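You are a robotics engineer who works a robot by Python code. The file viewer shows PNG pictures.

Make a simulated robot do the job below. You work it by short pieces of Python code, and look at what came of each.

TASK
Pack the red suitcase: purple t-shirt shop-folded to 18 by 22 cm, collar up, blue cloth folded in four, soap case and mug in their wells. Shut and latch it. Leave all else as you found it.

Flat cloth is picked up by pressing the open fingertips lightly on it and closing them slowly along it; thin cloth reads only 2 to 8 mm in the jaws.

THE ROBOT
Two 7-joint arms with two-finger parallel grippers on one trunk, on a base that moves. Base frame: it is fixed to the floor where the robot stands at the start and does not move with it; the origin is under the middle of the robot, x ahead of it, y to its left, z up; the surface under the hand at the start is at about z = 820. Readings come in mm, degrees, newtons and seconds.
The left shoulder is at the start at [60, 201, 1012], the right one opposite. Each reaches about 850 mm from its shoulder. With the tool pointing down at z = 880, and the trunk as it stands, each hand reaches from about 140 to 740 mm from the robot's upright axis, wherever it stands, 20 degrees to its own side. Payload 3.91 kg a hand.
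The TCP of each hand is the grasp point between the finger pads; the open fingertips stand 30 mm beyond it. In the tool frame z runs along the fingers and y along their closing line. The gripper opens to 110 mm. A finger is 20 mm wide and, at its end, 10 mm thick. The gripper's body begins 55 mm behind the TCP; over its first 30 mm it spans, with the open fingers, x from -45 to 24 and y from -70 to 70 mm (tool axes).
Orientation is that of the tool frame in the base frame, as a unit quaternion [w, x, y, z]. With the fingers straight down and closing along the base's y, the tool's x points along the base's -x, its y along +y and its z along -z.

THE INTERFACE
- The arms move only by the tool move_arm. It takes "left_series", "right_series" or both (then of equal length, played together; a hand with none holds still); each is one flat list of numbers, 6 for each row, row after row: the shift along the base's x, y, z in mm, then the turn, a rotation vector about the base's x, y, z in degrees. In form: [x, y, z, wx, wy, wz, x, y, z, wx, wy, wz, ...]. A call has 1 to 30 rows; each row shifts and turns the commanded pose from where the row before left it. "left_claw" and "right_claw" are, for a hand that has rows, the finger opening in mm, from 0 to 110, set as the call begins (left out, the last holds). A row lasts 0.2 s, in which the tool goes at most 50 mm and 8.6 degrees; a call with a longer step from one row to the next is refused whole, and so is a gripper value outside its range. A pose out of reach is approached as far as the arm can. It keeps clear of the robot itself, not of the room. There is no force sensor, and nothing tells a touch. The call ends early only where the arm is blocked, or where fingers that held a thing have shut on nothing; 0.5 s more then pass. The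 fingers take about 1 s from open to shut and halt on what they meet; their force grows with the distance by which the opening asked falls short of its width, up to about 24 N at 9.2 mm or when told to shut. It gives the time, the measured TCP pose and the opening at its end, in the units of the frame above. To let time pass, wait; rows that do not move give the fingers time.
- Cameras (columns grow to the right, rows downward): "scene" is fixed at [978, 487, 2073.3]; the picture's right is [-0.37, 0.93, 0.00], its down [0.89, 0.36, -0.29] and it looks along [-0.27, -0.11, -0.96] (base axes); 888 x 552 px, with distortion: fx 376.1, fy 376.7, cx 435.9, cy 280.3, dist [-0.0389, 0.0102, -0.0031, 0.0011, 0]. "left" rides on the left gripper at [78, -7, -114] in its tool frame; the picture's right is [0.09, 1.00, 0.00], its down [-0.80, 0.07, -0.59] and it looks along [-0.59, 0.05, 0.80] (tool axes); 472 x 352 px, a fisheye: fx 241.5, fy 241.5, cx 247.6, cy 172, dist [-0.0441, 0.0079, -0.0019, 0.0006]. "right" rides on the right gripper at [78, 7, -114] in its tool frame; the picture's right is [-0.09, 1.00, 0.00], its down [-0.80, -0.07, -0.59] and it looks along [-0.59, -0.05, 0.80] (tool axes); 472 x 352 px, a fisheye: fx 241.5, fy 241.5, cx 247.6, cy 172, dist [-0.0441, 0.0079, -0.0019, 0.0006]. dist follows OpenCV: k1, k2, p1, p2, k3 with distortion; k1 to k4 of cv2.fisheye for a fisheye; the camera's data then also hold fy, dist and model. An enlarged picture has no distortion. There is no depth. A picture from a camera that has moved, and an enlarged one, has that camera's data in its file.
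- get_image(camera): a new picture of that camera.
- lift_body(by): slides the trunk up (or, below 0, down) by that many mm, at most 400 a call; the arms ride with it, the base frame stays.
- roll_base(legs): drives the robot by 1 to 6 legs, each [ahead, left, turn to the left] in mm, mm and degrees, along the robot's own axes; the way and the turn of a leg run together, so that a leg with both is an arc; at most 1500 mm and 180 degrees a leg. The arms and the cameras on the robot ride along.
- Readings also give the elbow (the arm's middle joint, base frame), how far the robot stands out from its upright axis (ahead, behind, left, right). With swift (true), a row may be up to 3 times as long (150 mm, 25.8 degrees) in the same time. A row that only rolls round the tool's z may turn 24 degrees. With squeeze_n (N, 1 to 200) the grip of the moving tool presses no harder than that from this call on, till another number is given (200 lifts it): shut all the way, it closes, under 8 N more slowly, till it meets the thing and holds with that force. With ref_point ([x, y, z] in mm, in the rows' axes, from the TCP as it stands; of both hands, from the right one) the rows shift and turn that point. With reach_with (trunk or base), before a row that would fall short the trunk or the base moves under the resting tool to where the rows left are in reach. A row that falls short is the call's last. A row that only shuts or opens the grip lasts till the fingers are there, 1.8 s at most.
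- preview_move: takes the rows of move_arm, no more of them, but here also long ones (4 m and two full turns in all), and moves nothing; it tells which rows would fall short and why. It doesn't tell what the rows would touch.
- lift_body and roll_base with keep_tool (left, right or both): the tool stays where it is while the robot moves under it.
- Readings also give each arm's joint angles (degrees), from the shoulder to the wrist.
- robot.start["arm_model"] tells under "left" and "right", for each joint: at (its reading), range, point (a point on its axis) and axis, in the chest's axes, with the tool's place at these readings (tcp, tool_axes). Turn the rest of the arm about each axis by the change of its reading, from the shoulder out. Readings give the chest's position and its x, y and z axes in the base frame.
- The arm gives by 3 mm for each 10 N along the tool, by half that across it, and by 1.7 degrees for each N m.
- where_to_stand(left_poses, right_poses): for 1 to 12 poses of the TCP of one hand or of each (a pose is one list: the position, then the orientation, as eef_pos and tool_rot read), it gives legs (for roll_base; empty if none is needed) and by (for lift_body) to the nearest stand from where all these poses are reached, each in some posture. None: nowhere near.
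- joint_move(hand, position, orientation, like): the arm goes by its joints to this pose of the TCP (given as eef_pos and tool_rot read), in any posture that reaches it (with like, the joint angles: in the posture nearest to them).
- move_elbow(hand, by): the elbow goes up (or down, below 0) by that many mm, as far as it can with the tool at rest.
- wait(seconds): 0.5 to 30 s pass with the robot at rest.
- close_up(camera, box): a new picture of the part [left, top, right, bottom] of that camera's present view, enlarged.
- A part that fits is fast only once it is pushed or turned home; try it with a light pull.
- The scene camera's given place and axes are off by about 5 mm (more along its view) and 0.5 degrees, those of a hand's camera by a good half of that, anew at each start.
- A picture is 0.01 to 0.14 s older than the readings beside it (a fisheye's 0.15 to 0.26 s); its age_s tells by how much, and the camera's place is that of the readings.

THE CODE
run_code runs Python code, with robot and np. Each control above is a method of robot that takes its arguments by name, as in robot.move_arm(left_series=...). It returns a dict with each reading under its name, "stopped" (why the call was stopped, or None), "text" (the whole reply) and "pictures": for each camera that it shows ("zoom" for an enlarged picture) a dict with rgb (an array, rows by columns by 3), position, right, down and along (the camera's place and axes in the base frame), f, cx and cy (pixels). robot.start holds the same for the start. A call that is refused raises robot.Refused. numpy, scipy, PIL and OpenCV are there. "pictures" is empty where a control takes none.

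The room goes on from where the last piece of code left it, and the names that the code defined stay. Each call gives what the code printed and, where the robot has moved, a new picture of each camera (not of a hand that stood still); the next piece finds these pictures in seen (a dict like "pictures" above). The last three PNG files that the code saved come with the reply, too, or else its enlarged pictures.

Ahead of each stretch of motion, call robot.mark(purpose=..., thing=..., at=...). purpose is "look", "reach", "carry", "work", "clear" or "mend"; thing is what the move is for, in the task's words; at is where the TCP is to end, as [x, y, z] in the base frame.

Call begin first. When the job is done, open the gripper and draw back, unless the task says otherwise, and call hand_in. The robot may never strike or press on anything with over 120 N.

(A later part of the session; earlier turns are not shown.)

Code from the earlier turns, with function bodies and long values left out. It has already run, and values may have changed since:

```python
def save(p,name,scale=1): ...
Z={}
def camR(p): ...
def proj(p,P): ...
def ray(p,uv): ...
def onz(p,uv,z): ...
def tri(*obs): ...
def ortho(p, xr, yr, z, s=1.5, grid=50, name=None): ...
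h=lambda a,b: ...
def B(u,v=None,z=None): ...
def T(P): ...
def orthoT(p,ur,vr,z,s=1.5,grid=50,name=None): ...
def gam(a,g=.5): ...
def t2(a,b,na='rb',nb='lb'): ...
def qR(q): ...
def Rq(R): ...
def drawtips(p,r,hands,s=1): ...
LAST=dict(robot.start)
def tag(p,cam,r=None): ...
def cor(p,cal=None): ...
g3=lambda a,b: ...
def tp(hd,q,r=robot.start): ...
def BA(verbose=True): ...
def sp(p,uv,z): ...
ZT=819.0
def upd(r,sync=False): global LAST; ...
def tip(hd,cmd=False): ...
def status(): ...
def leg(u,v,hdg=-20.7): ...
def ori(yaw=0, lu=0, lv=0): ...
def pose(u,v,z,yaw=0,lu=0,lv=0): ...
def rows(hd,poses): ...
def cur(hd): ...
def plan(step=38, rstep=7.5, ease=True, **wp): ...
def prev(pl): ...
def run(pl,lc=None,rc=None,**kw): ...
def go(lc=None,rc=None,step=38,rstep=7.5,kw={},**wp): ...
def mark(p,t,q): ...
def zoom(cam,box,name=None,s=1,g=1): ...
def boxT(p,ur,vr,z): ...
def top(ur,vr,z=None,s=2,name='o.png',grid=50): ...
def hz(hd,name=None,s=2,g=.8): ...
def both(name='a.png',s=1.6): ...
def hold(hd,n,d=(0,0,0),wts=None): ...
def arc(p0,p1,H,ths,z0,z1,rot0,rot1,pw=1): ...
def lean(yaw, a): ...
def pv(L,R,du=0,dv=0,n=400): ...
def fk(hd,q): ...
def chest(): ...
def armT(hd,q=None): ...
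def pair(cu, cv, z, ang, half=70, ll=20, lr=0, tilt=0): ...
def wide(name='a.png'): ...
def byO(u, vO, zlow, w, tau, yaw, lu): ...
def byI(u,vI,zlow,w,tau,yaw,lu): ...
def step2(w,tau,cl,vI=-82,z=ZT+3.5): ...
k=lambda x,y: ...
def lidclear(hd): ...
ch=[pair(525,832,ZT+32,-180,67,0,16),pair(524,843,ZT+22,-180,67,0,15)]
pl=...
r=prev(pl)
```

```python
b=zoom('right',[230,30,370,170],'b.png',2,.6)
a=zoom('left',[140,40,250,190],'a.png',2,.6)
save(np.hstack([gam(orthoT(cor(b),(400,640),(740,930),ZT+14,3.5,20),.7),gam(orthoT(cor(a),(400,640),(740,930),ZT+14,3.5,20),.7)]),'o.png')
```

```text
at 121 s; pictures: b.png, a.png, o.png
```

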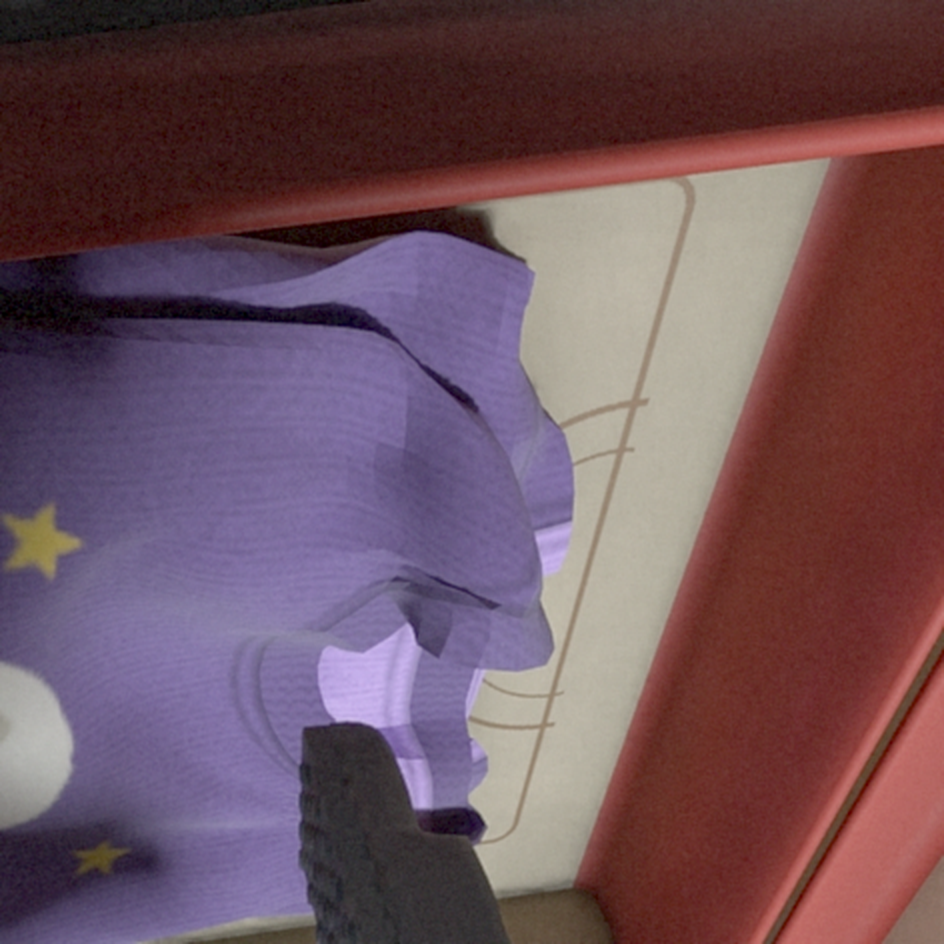

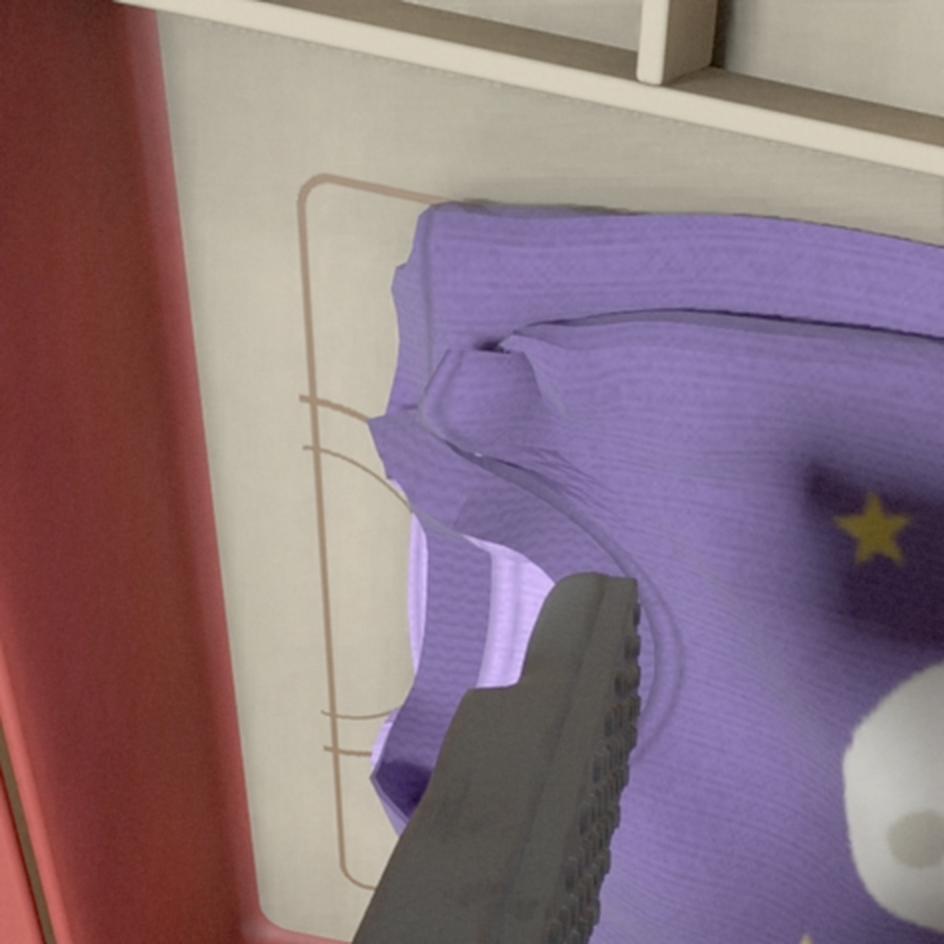

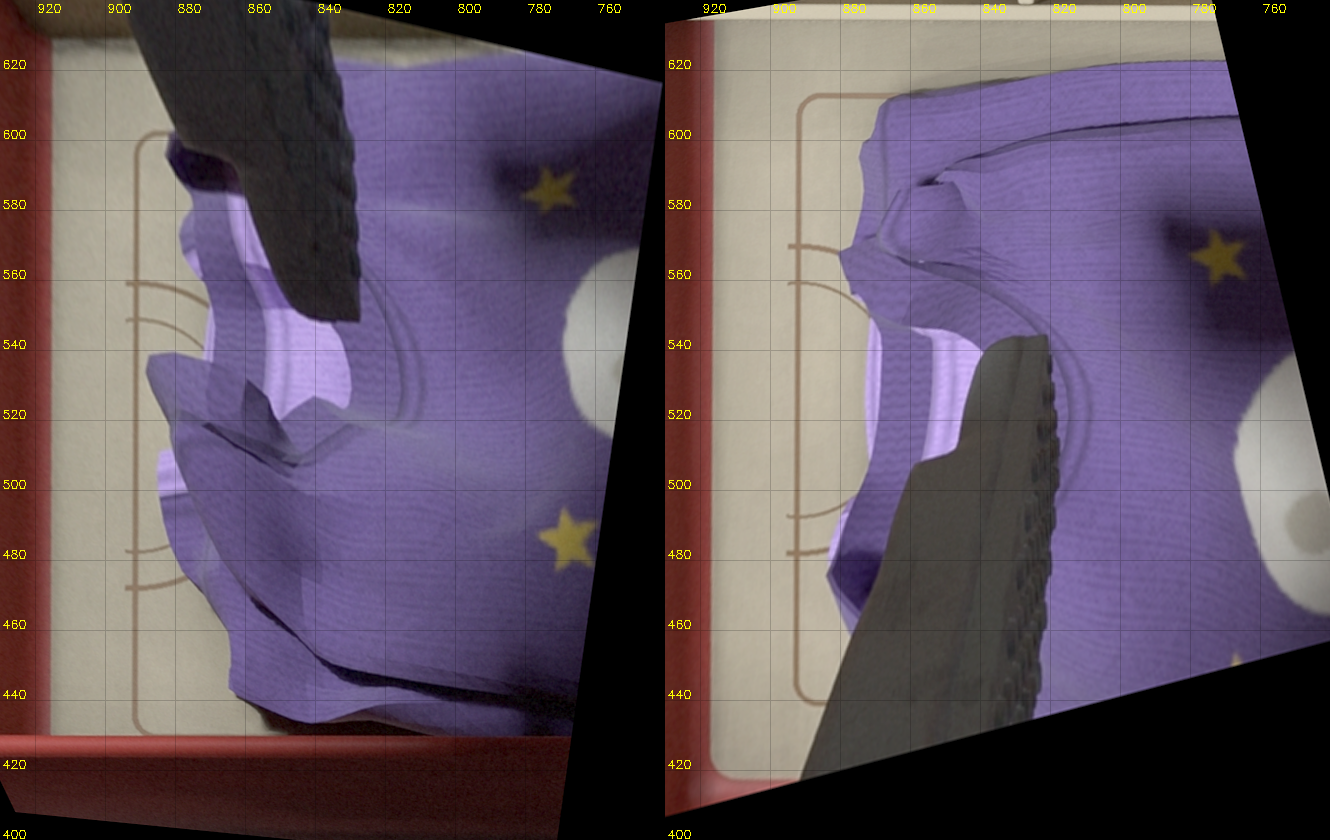

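```python
mark('work','purple t-shirt',[602,882,ZT+13])
L=[[598,830,ZT+85,-178,4,-10],[601,858,ZT+40,-180,6,-14],[602,861,ZT+24,-180,6,-14],[602,861,ZT+13,-180,6,-14]]
R=[[458,822,ZT+95,0,-9,-2],[466,846,ZT+55,0,-5,0],[466,847,ZT+32,0,-5,0],[465,847,ZT+16.5,0,-5,0]]
L2=[[602,872,ZT+13,-180,6,-14],[602,883,ZT+13,-180,6,-14]];R2=[[461,858,ZT+16.5,0,-5,0],[457,869,ZT+16.5,0,-5,0]]
r=prev(plan(step=24,left=L+L2,right=R+R2))
if 'every row' in r['text']:
    go(3,3,step=24,left=L,right=R);status();lidclear('left')
both();p=top((380,700),(600,960),z=ZT+14,s=2.2)
```

```text
9 rows: every row is in reach
t 123.5 stopped None
left tip [602.6 861.4 835.3] cmd [602. 861. 832.] dR 0.4 w 2.6 q [-0.8, 53.4, 3.5, 90.9, -45.9, 55.1, -141.8]
right tip [464.7 847.3 836.7] cmd [465.  847.  835.5] dR 0.2 w 2.5 q [-46.6, 71.1, 10.3, 83.4, -38.2, 45.7, 81.4]
base [113.2 647.7] -21.0 chest z 1102.8
left elbow [ 444.2  913.3 1293.3] axis-to-lid min 86 at [604.2 854.  865.1]
at 123 s; pictures: scene, right, left, a.png, o.png
```

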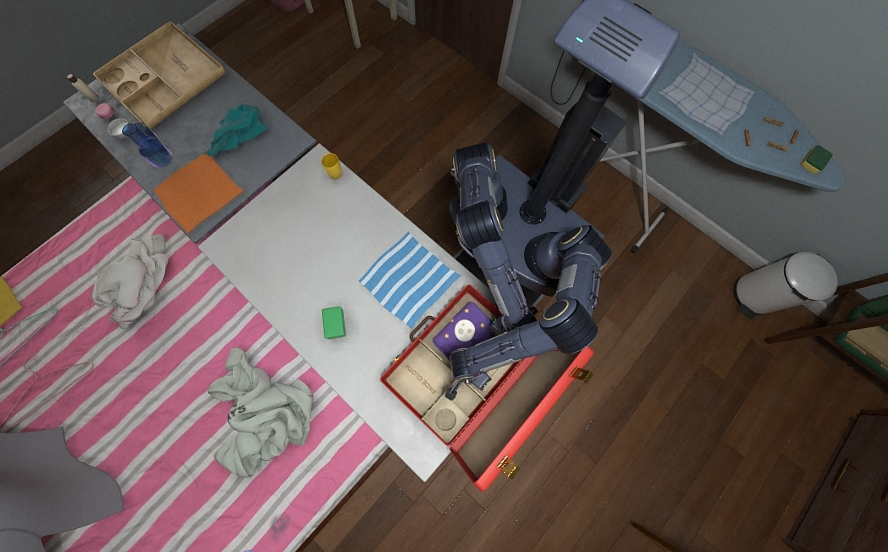

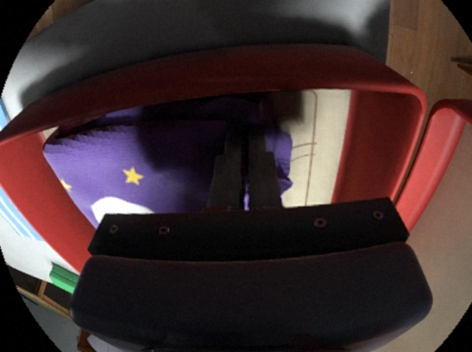

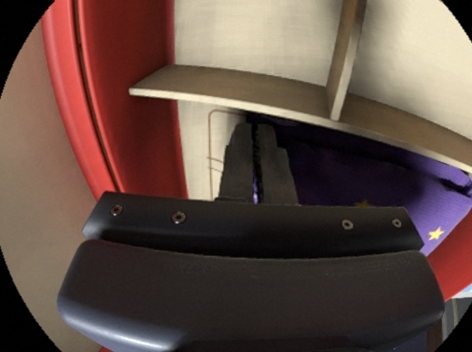

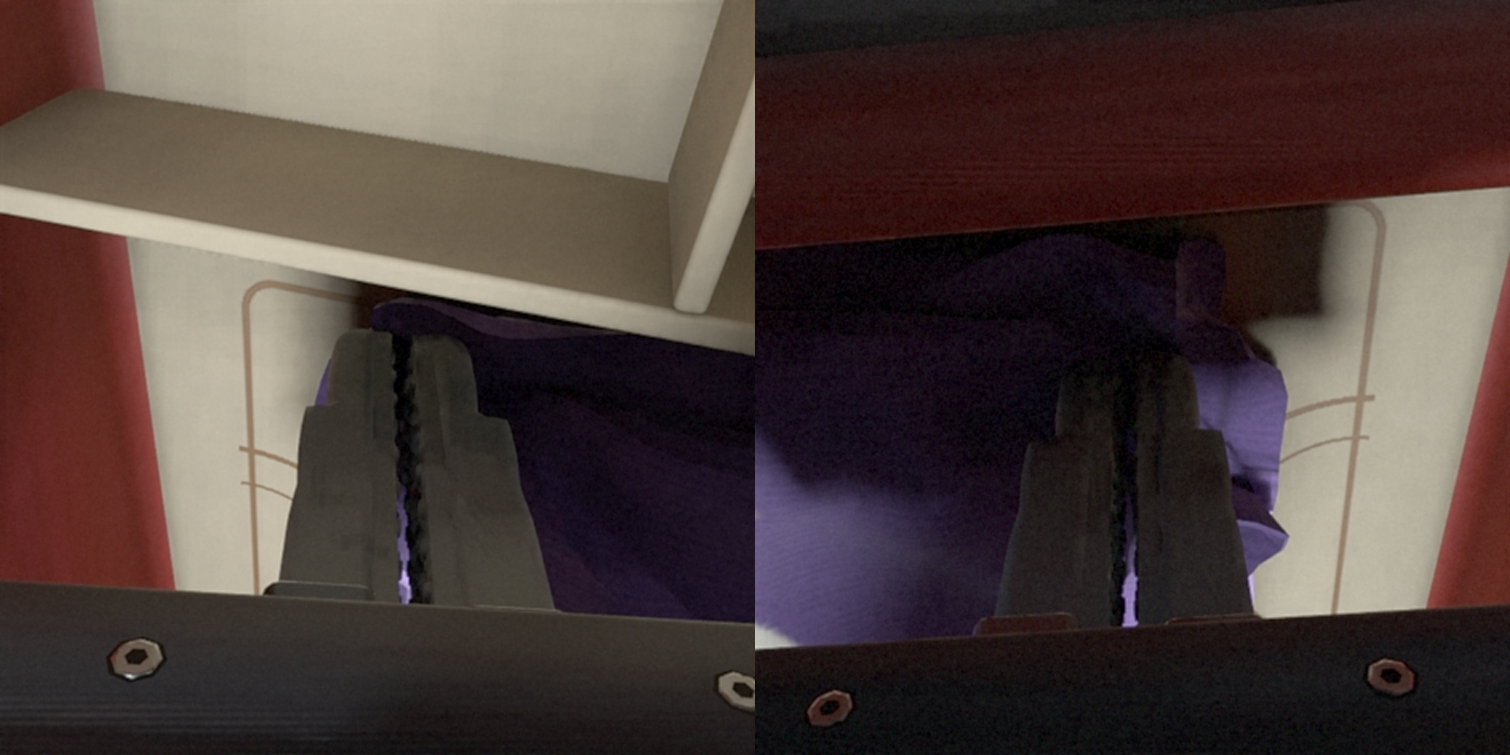

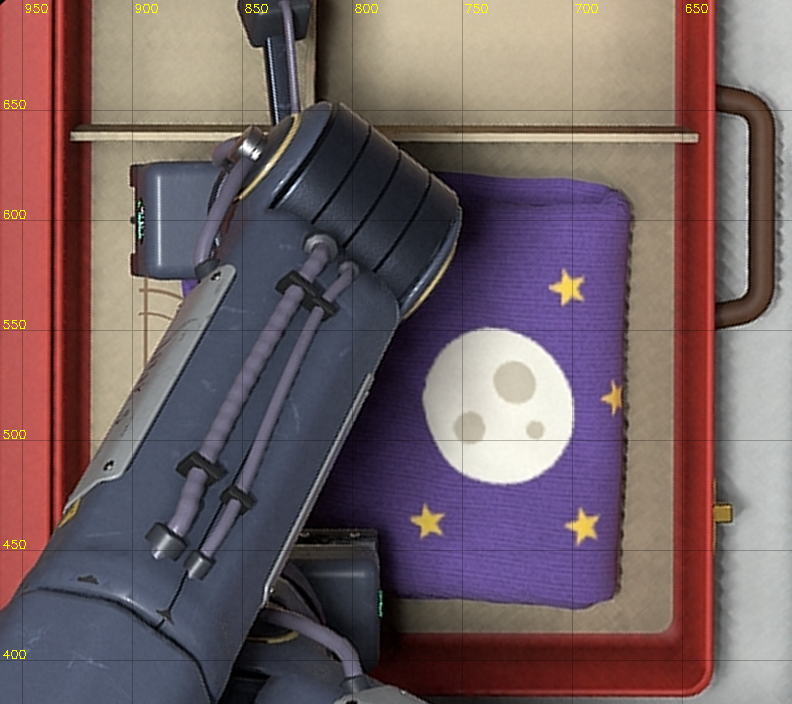

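```python
go(step=7,left=[[602,868,ZT+14.5,-180,6,-14],[602,883,ZT+14.5,-180,6,-14]],right=[[463,854,ZT+16.3,0,-5,0],[457,868,ZT+16.3,0,-5,0]]);status();lidclear('left')
both();p=top((380,700),(600,960),z=ZT+14,s=2.2)
```

```text
t 124.9 stopped None
left tip [601.6 883.6 833.3] cmd [602.  883.  833.5] dR 0.4 w 3.0 q [1.6, 52.3, 3.0, 91.5, -46.5, 54.1, -144.0]
right tip [457.1 867.8 835.8] cmd [457.  868.  835.3] dR 0.3 w 2.6 q [-48.7, 73.1, 10.9, 79.9, -37.2, 47.5, 82.0]
base [113.2 647.7] -21.0 chest z 1102.5
left elbow [ 440.7  926.  1293.8] axis-to-lid min 64 at [606.6 869.8 891.5]
at 125 s; pictures: scene, right, left, a.png, o.png
```

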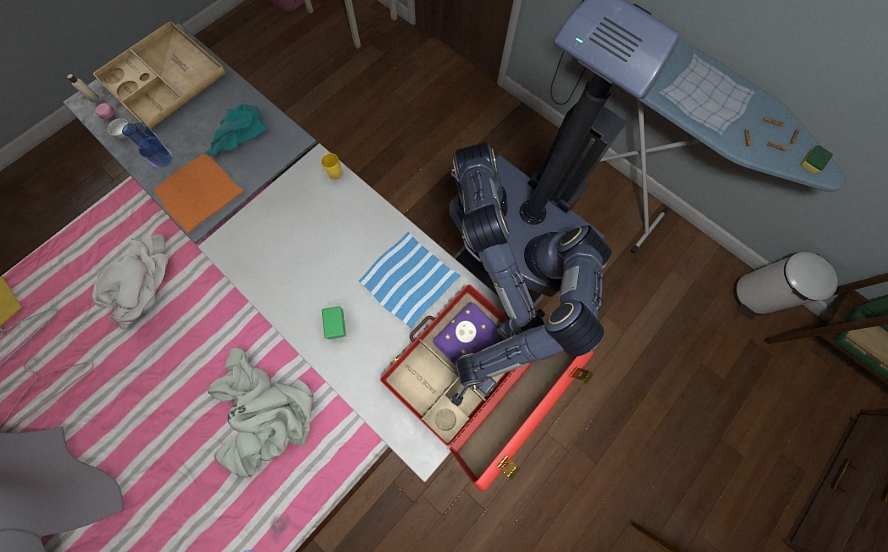

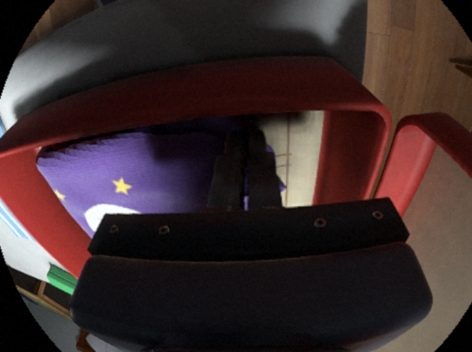

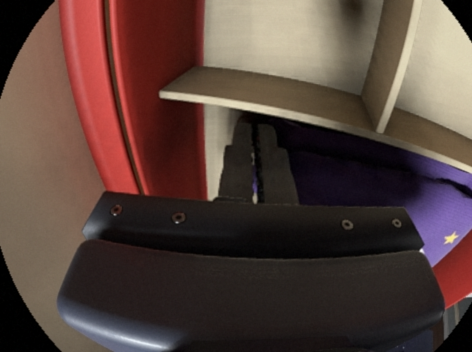

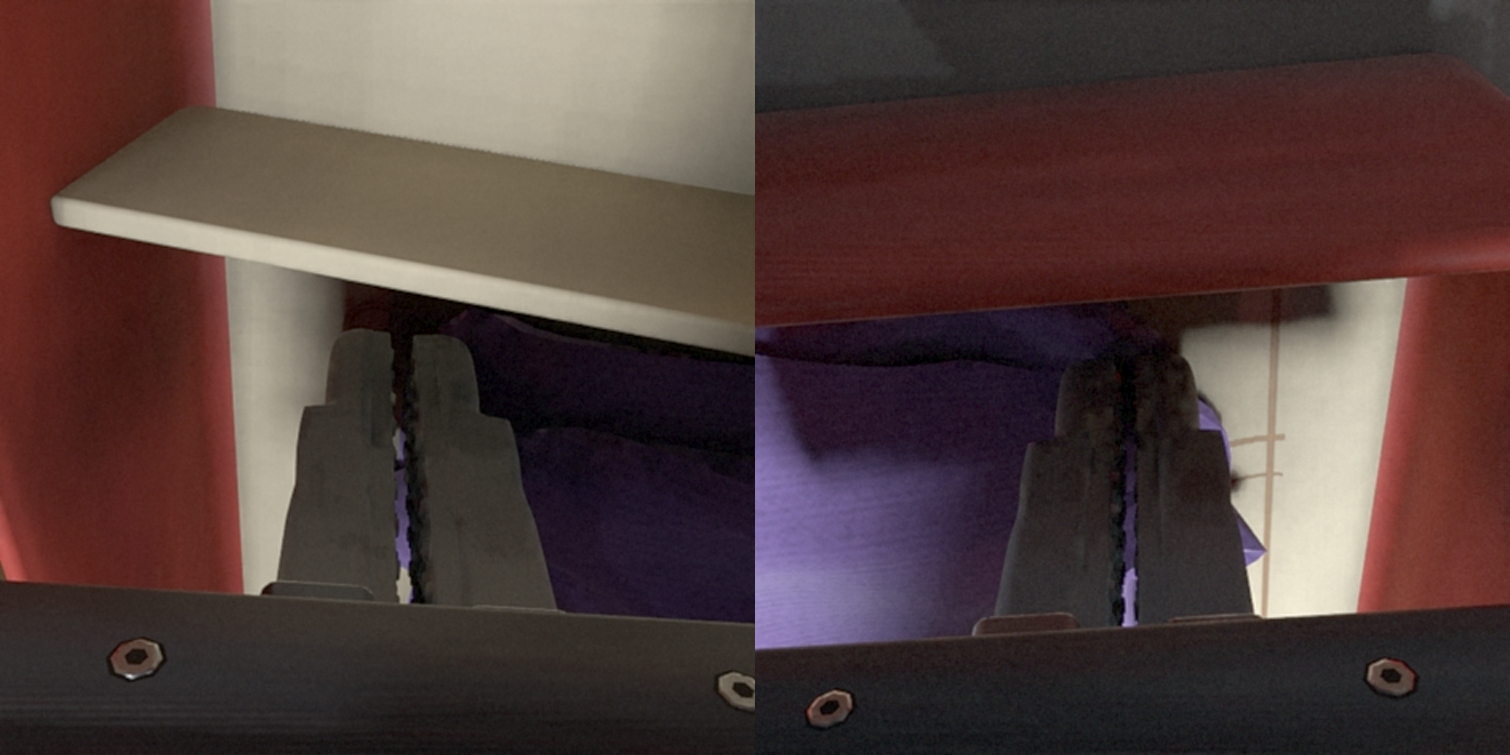

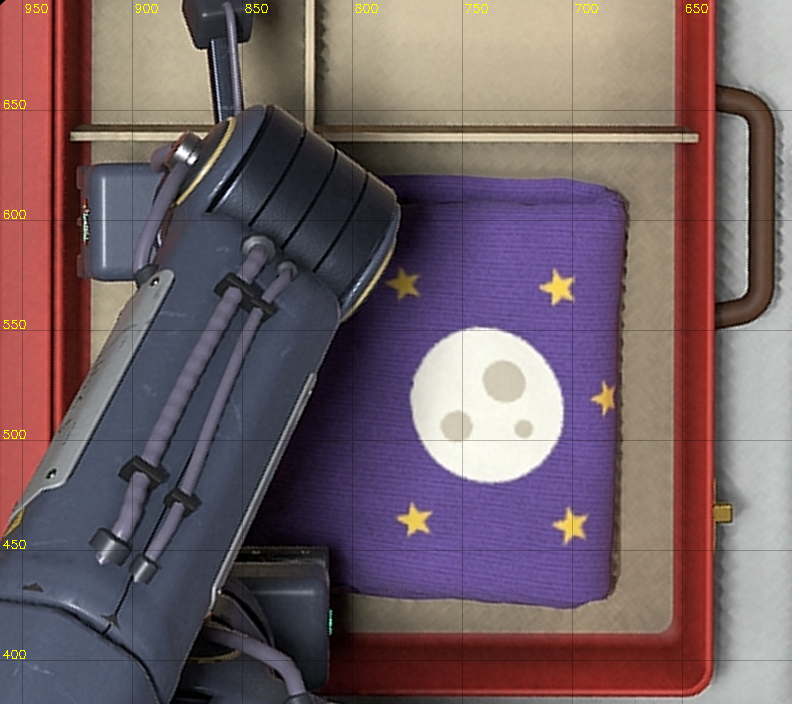

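```python
mark('clear','purple t-shirt',[600,700,ZT+140])
pl=plan(step=32,left=[[602,881,ZT+45,-180,5,-13],[602,830,ZT+110,-172,3,-10],[604,690,ZT+150,-150,0,-5]],right=[[457,866,ZT+48,0,-6,0],[452,812,ZT+112,5,-10,-3],[440,620,ZT+145,20,-10,-3]]);r=prev(pl)
if 'every row' in r['text']: run(pl,30,30)
status();p=top((380,700),(600,960),z=ZT+14,s=2.6)
a=zoom('left',[20,20,250,210],'a.png',2,.7)
```

```text
11 rows: every row is in reach
t 128.2 stopped None
left tip [604.5 689.8 969.5] cmd [604. 690. 969.] dR 0.2 w 30.0 q [-19.5, 45.3, 8.4, 85.7, -31.7, 64.8, -105.9]
right tip [440. 619. 964.] cmd [440. 620. 964.] dR 0.1 w 29.6 q [-27.4, 25.7, 13.6, 126.3, -41.8, 39.7, 53.0]
base [113.2 647.7] -21.1 chest z 1102.3
at 128 s; pictures: scene, right, left, o.png, a.png
```

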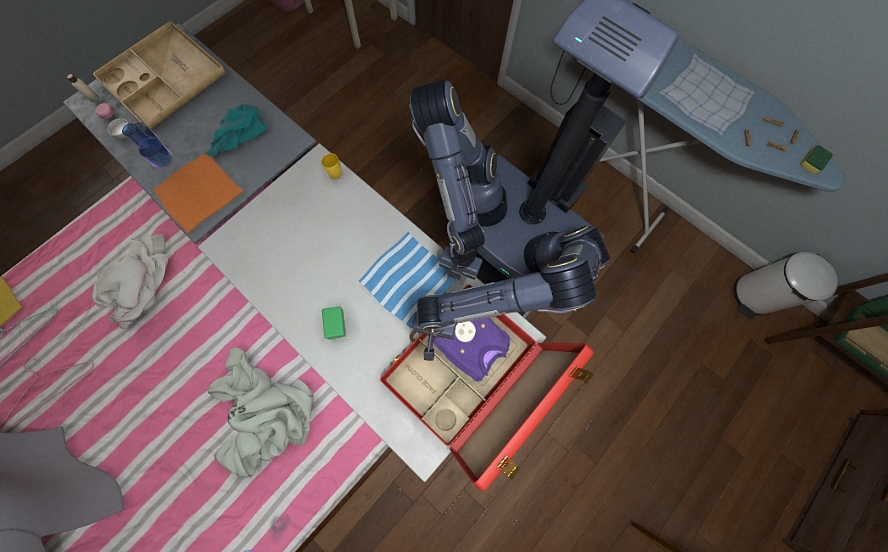

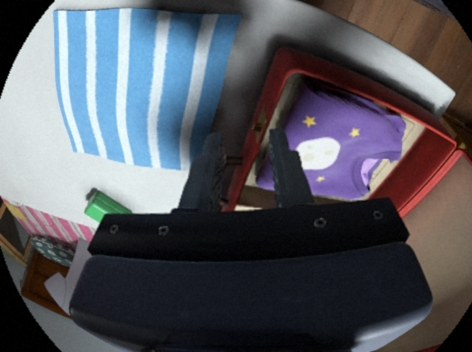

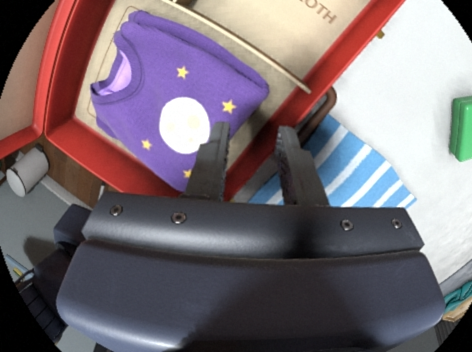

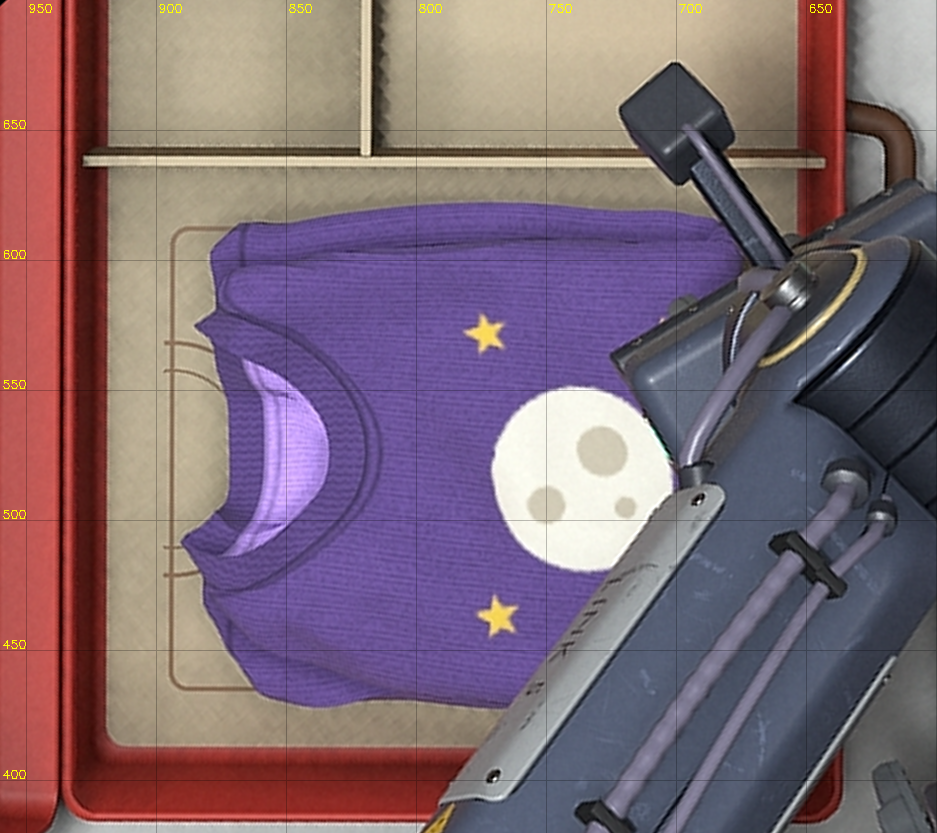

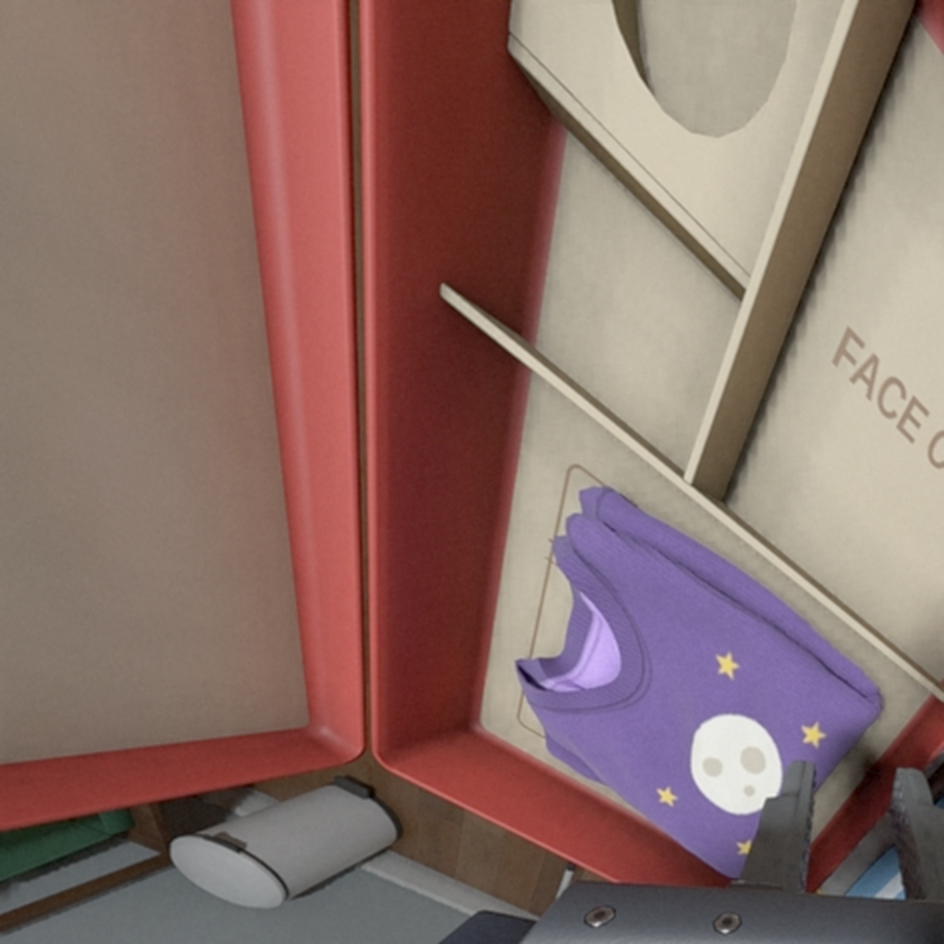

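```python
orthoT(cor(Z['cloth']),(360,670),(320,640),ZT+2,2.5,20,'b.png')
mark('reach','blue cloth',[506,582,ZT+3])
pl=plan(left=[[545,600,ZT+115,-112,0,0],[508,582,ZT+45,-92,0,0],[506,582,ZT+12,-90,0,0]],right=[[490,410,ZT+95,68,-2,0],[509,355,ZT+40,88,0,0],[509,354,ZT+12,90,0,0]]);r=prev(pl)
if 'every row' in r['text']: run(pl,40,40)
status();both();
```

```text
12 rows: every row is in reach
t 131.7 stopped None
left tip [506.3 581.4 832.3] cmd [506. 582. 831.] dR 0.4 w 40.0 q [-40.1, 60.6, -6.1, 97.9, -19.3, 35.3, -36.3]
right tip [509.2 353.9 830.9] cmd [509. 354. 831.] dR 0.3 w 39.6 q [26.0, 37.4, 12.7, 114.5, -52.5, 34.7, -61.0]
base [113.2 647.7] -21.0 chest z 1102.2
at 132 s; pictures: scene, right, left, b.png, a.png
```

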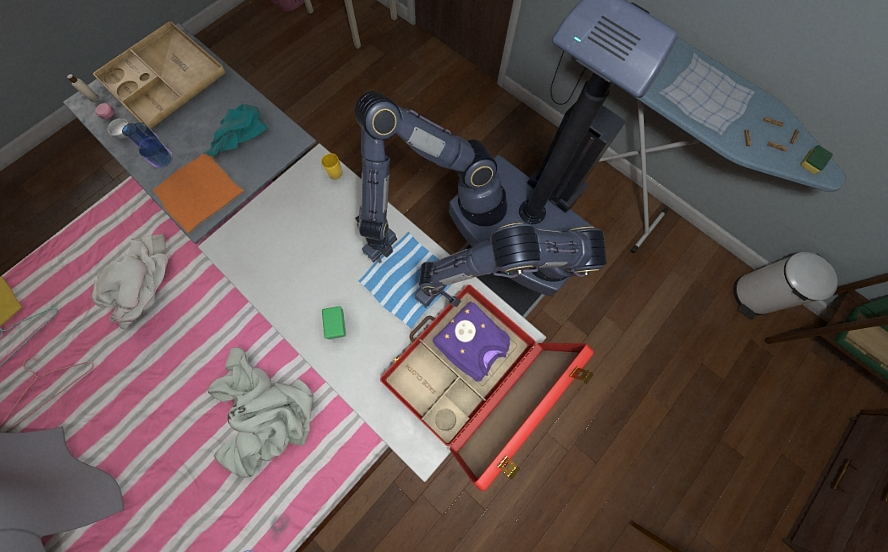

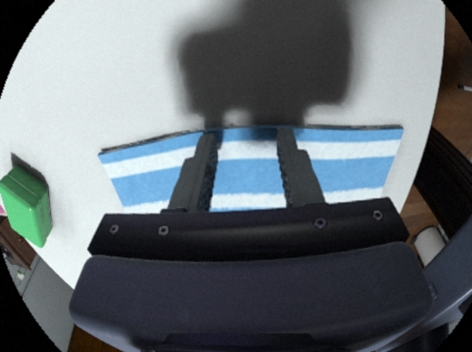

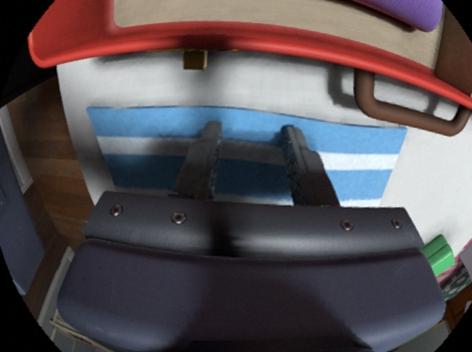

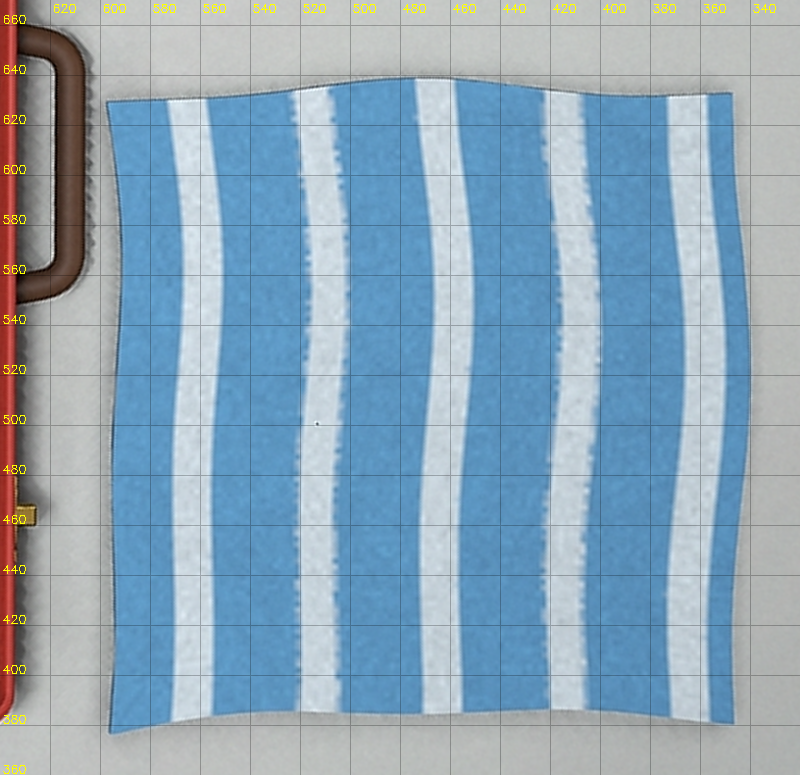

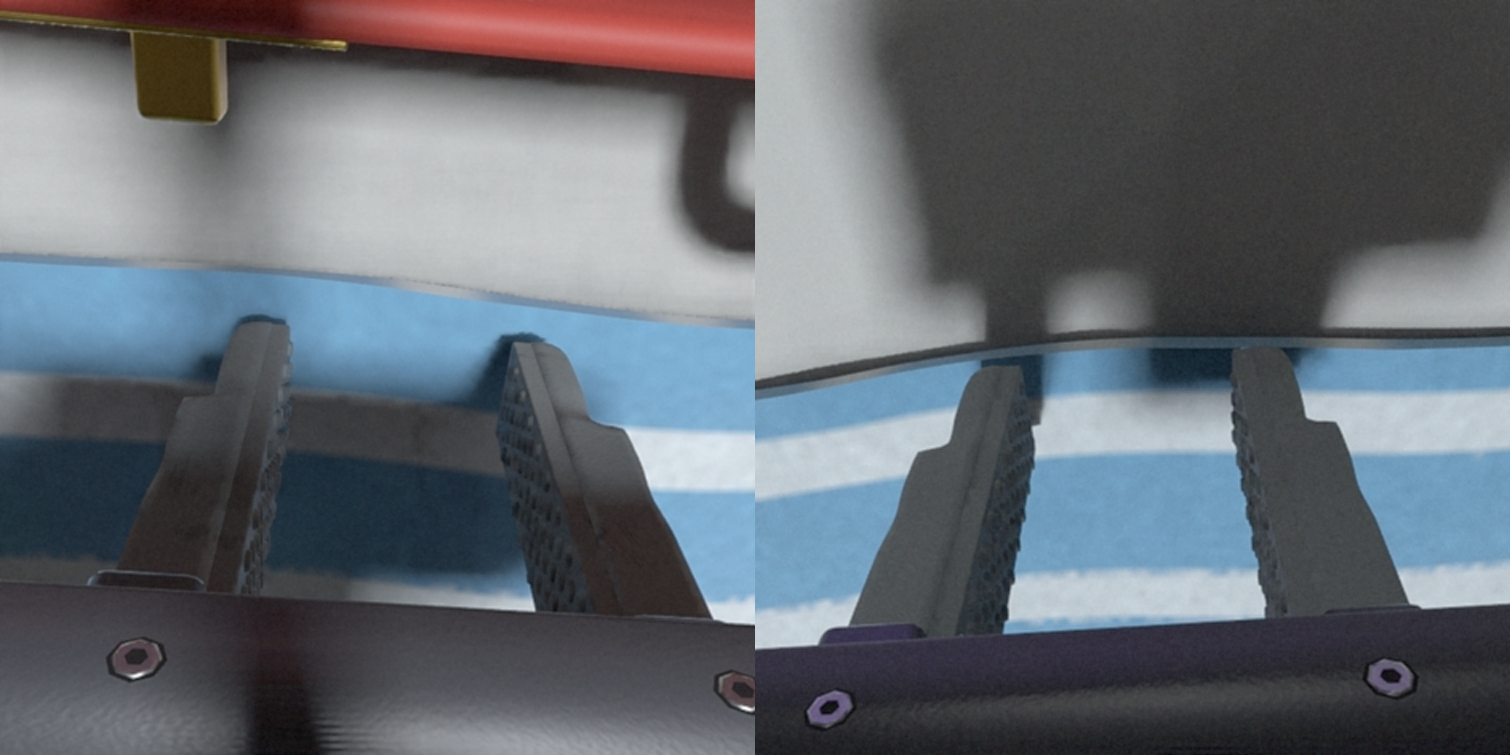

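```python
Z['stud']=zoom('left',[130,10,260,110])
mark('work','blue cloth',[560,575,ZT+10])
go(step=7,left=[[505,582,ZT+0.5,-90]],right=[[509,354,ZT+0.8,90]]);status()
run(dict(left=hold('left',1),right=hold('right',1)),22,22)
run(dict(left=hold('left',1),right=hold('right',1)),0,0);status();both()
if min(LAST['left_grip_width'],LAST['right_grip_width'])>1.5:
    go(step=30,left=[[505,581,ZT+50,-90],[500,574,ZT+105,-90],[485,570,ZT+138,-90]],right=[[509,354,ZT+50,90],[502,346,ZT+105,90],[485,342,ZT+138,90]]);status();wide('b.png')
```

```text
t 132.7 stopped None
left tip [505.5 581.7 823.1] cmd [505.  582.  819.5] dR 0.4 w 40.0 q [-39.9, 62.0, -6.3, 97.7, -19.6, 34.0, -36.0]
right tip [509.2 353.9 823.6] cmd [509.  354.  819.8] dR 0.1 w 39.5 q [25.7, 38.7, 11.8, 114.1, -53.5, 33.6, -60.2]
base [113.2 647.7] -21.0 chest z 1102.7
t 138.8 stopped None
left tip [505.9 581.2 823.3] cmd [505.  582.  819.5] dR 0.5 w 4.4 q [-39.8, 61.8, -6.4, 98.0, -19.6, 33.5, -36.0]
right tip [509.4 354.  823.6] cmd [509.  354.  819.8] dR 0.5 w 6.4 q [25.9, 38.8, 12.1, 113.9, -53.0, 34.1, -60.8]
base [113.2 647.7] -21.0 chest z 1102.3
t 140.5 stopped None
left tip [484.6 569.7 957.7] cmd [485. 570. 957.] dR 0.3 w 4.3 q [-44.7, 44.8, -2.4, 98.2, -16.7, 51.9, -35.1]
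right tip [484.8 341.8 956.7] cmd [485. 342. 957.] dR 0.5 w 5.8 q [31.2, 16.3, 22.8, 116.2, -34.1, 51.0, -77.5]
base [113.2 647.7] -21.0 chest z 1102.2
at 140 s; pictures: scene, right, left, a.png, b.png
```

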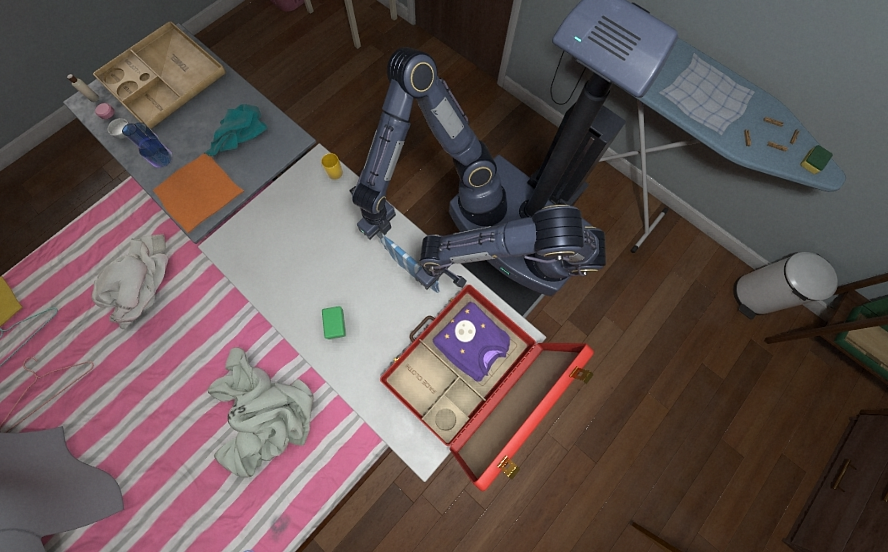

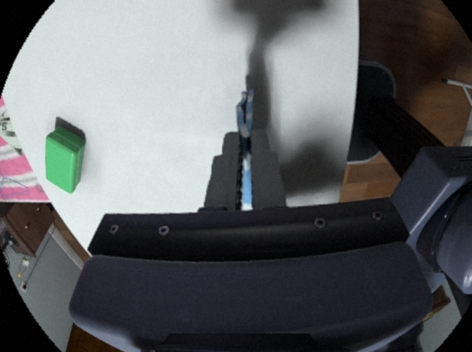

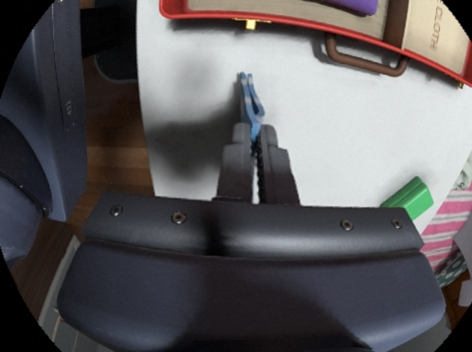

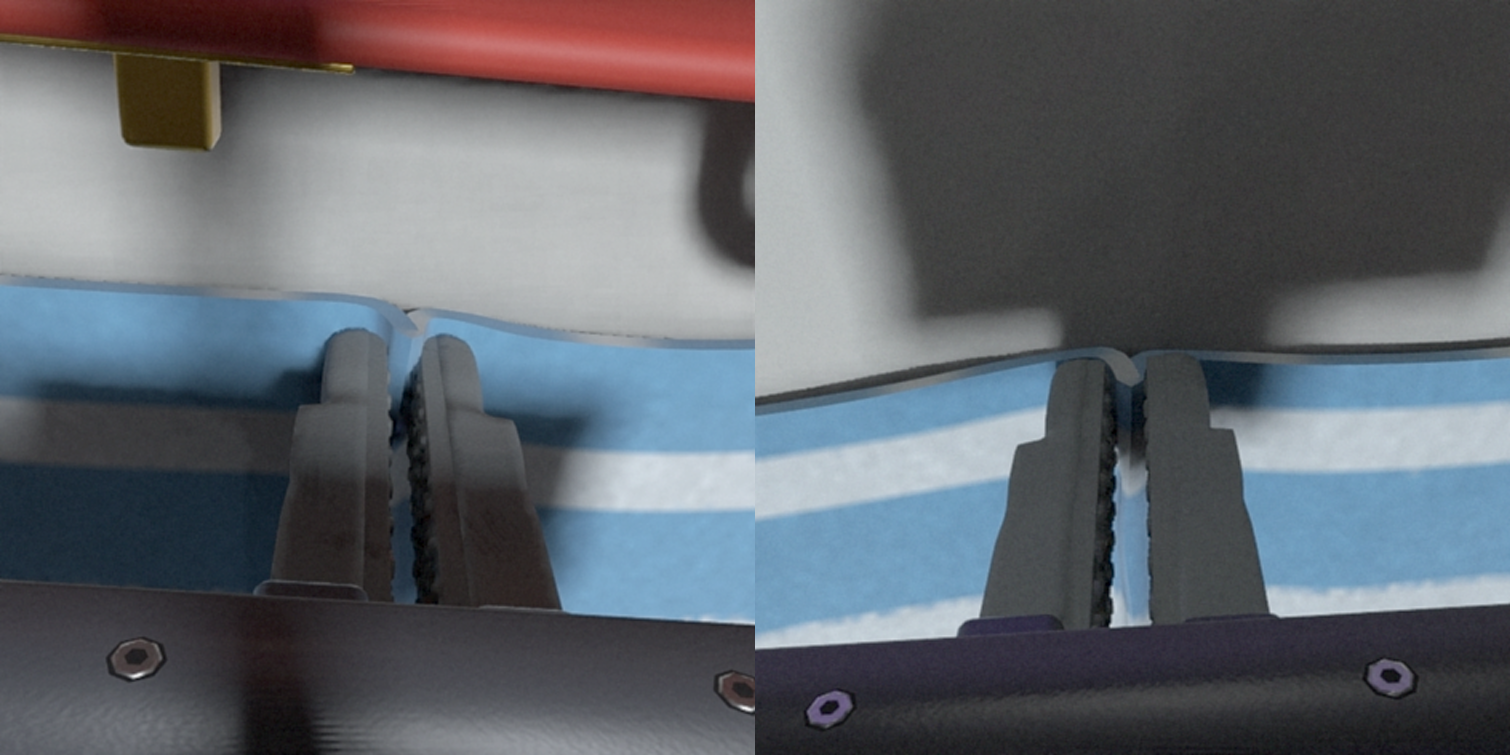

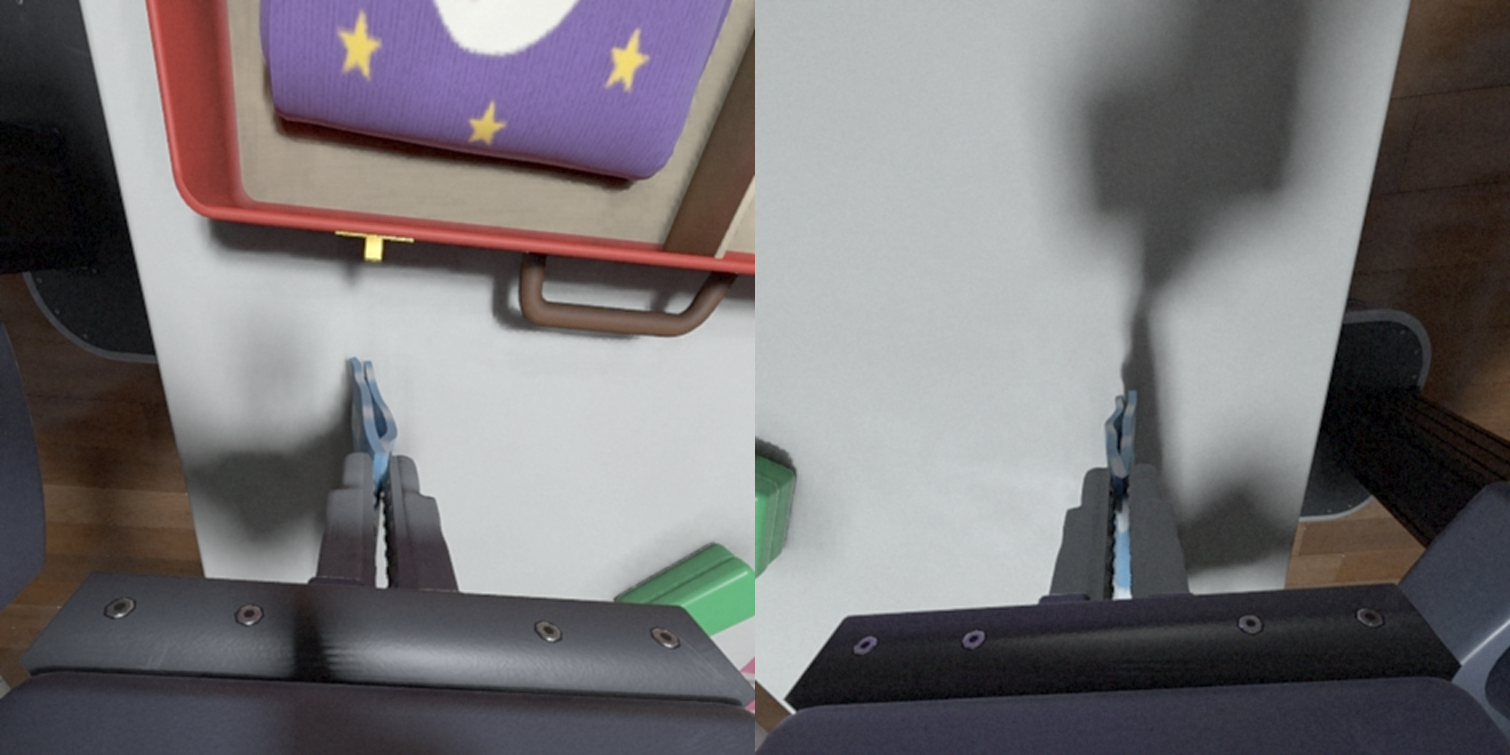

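```python
pr=[(496,116,3),(525,88,9),(562,52,16),(592,24,22),(608,12,25)]
pl=plan(step=24,left=[[u,570,ZT+z,-90,l,0] for u,z,l in pr],right=[[u,342,ZT+z,90,l,0] for u,z,l in pr]);r=prev(pl)
if 'every row' in r['text']: run(pl)
status();wide('b.png');p=top((420,680),(300,640),z=ZT+6,s=2.5,grid=20)
```

```text
9 rows: every row is in reach
t 145.3 stopped None
left tip [608.8 569.9 831.8] cmd [608. 570. 831.] dR 0.2 w 4.2 q [-23.0, 83.1, 2.9, 43.7, -9.3, 84.1, -57.8]
right tip [608.1 341.8 831.3] cmd [608. 342. 831.] dR 0.4 w 5.6 q [20.0, 61.9, 15.7, 64.8, -36.3, 81.5, -81.0]
base [113.2 647.7] -21.0 chest z 1102.2
at 145 s; pictures: scene, right, left, b.png, o.png
```

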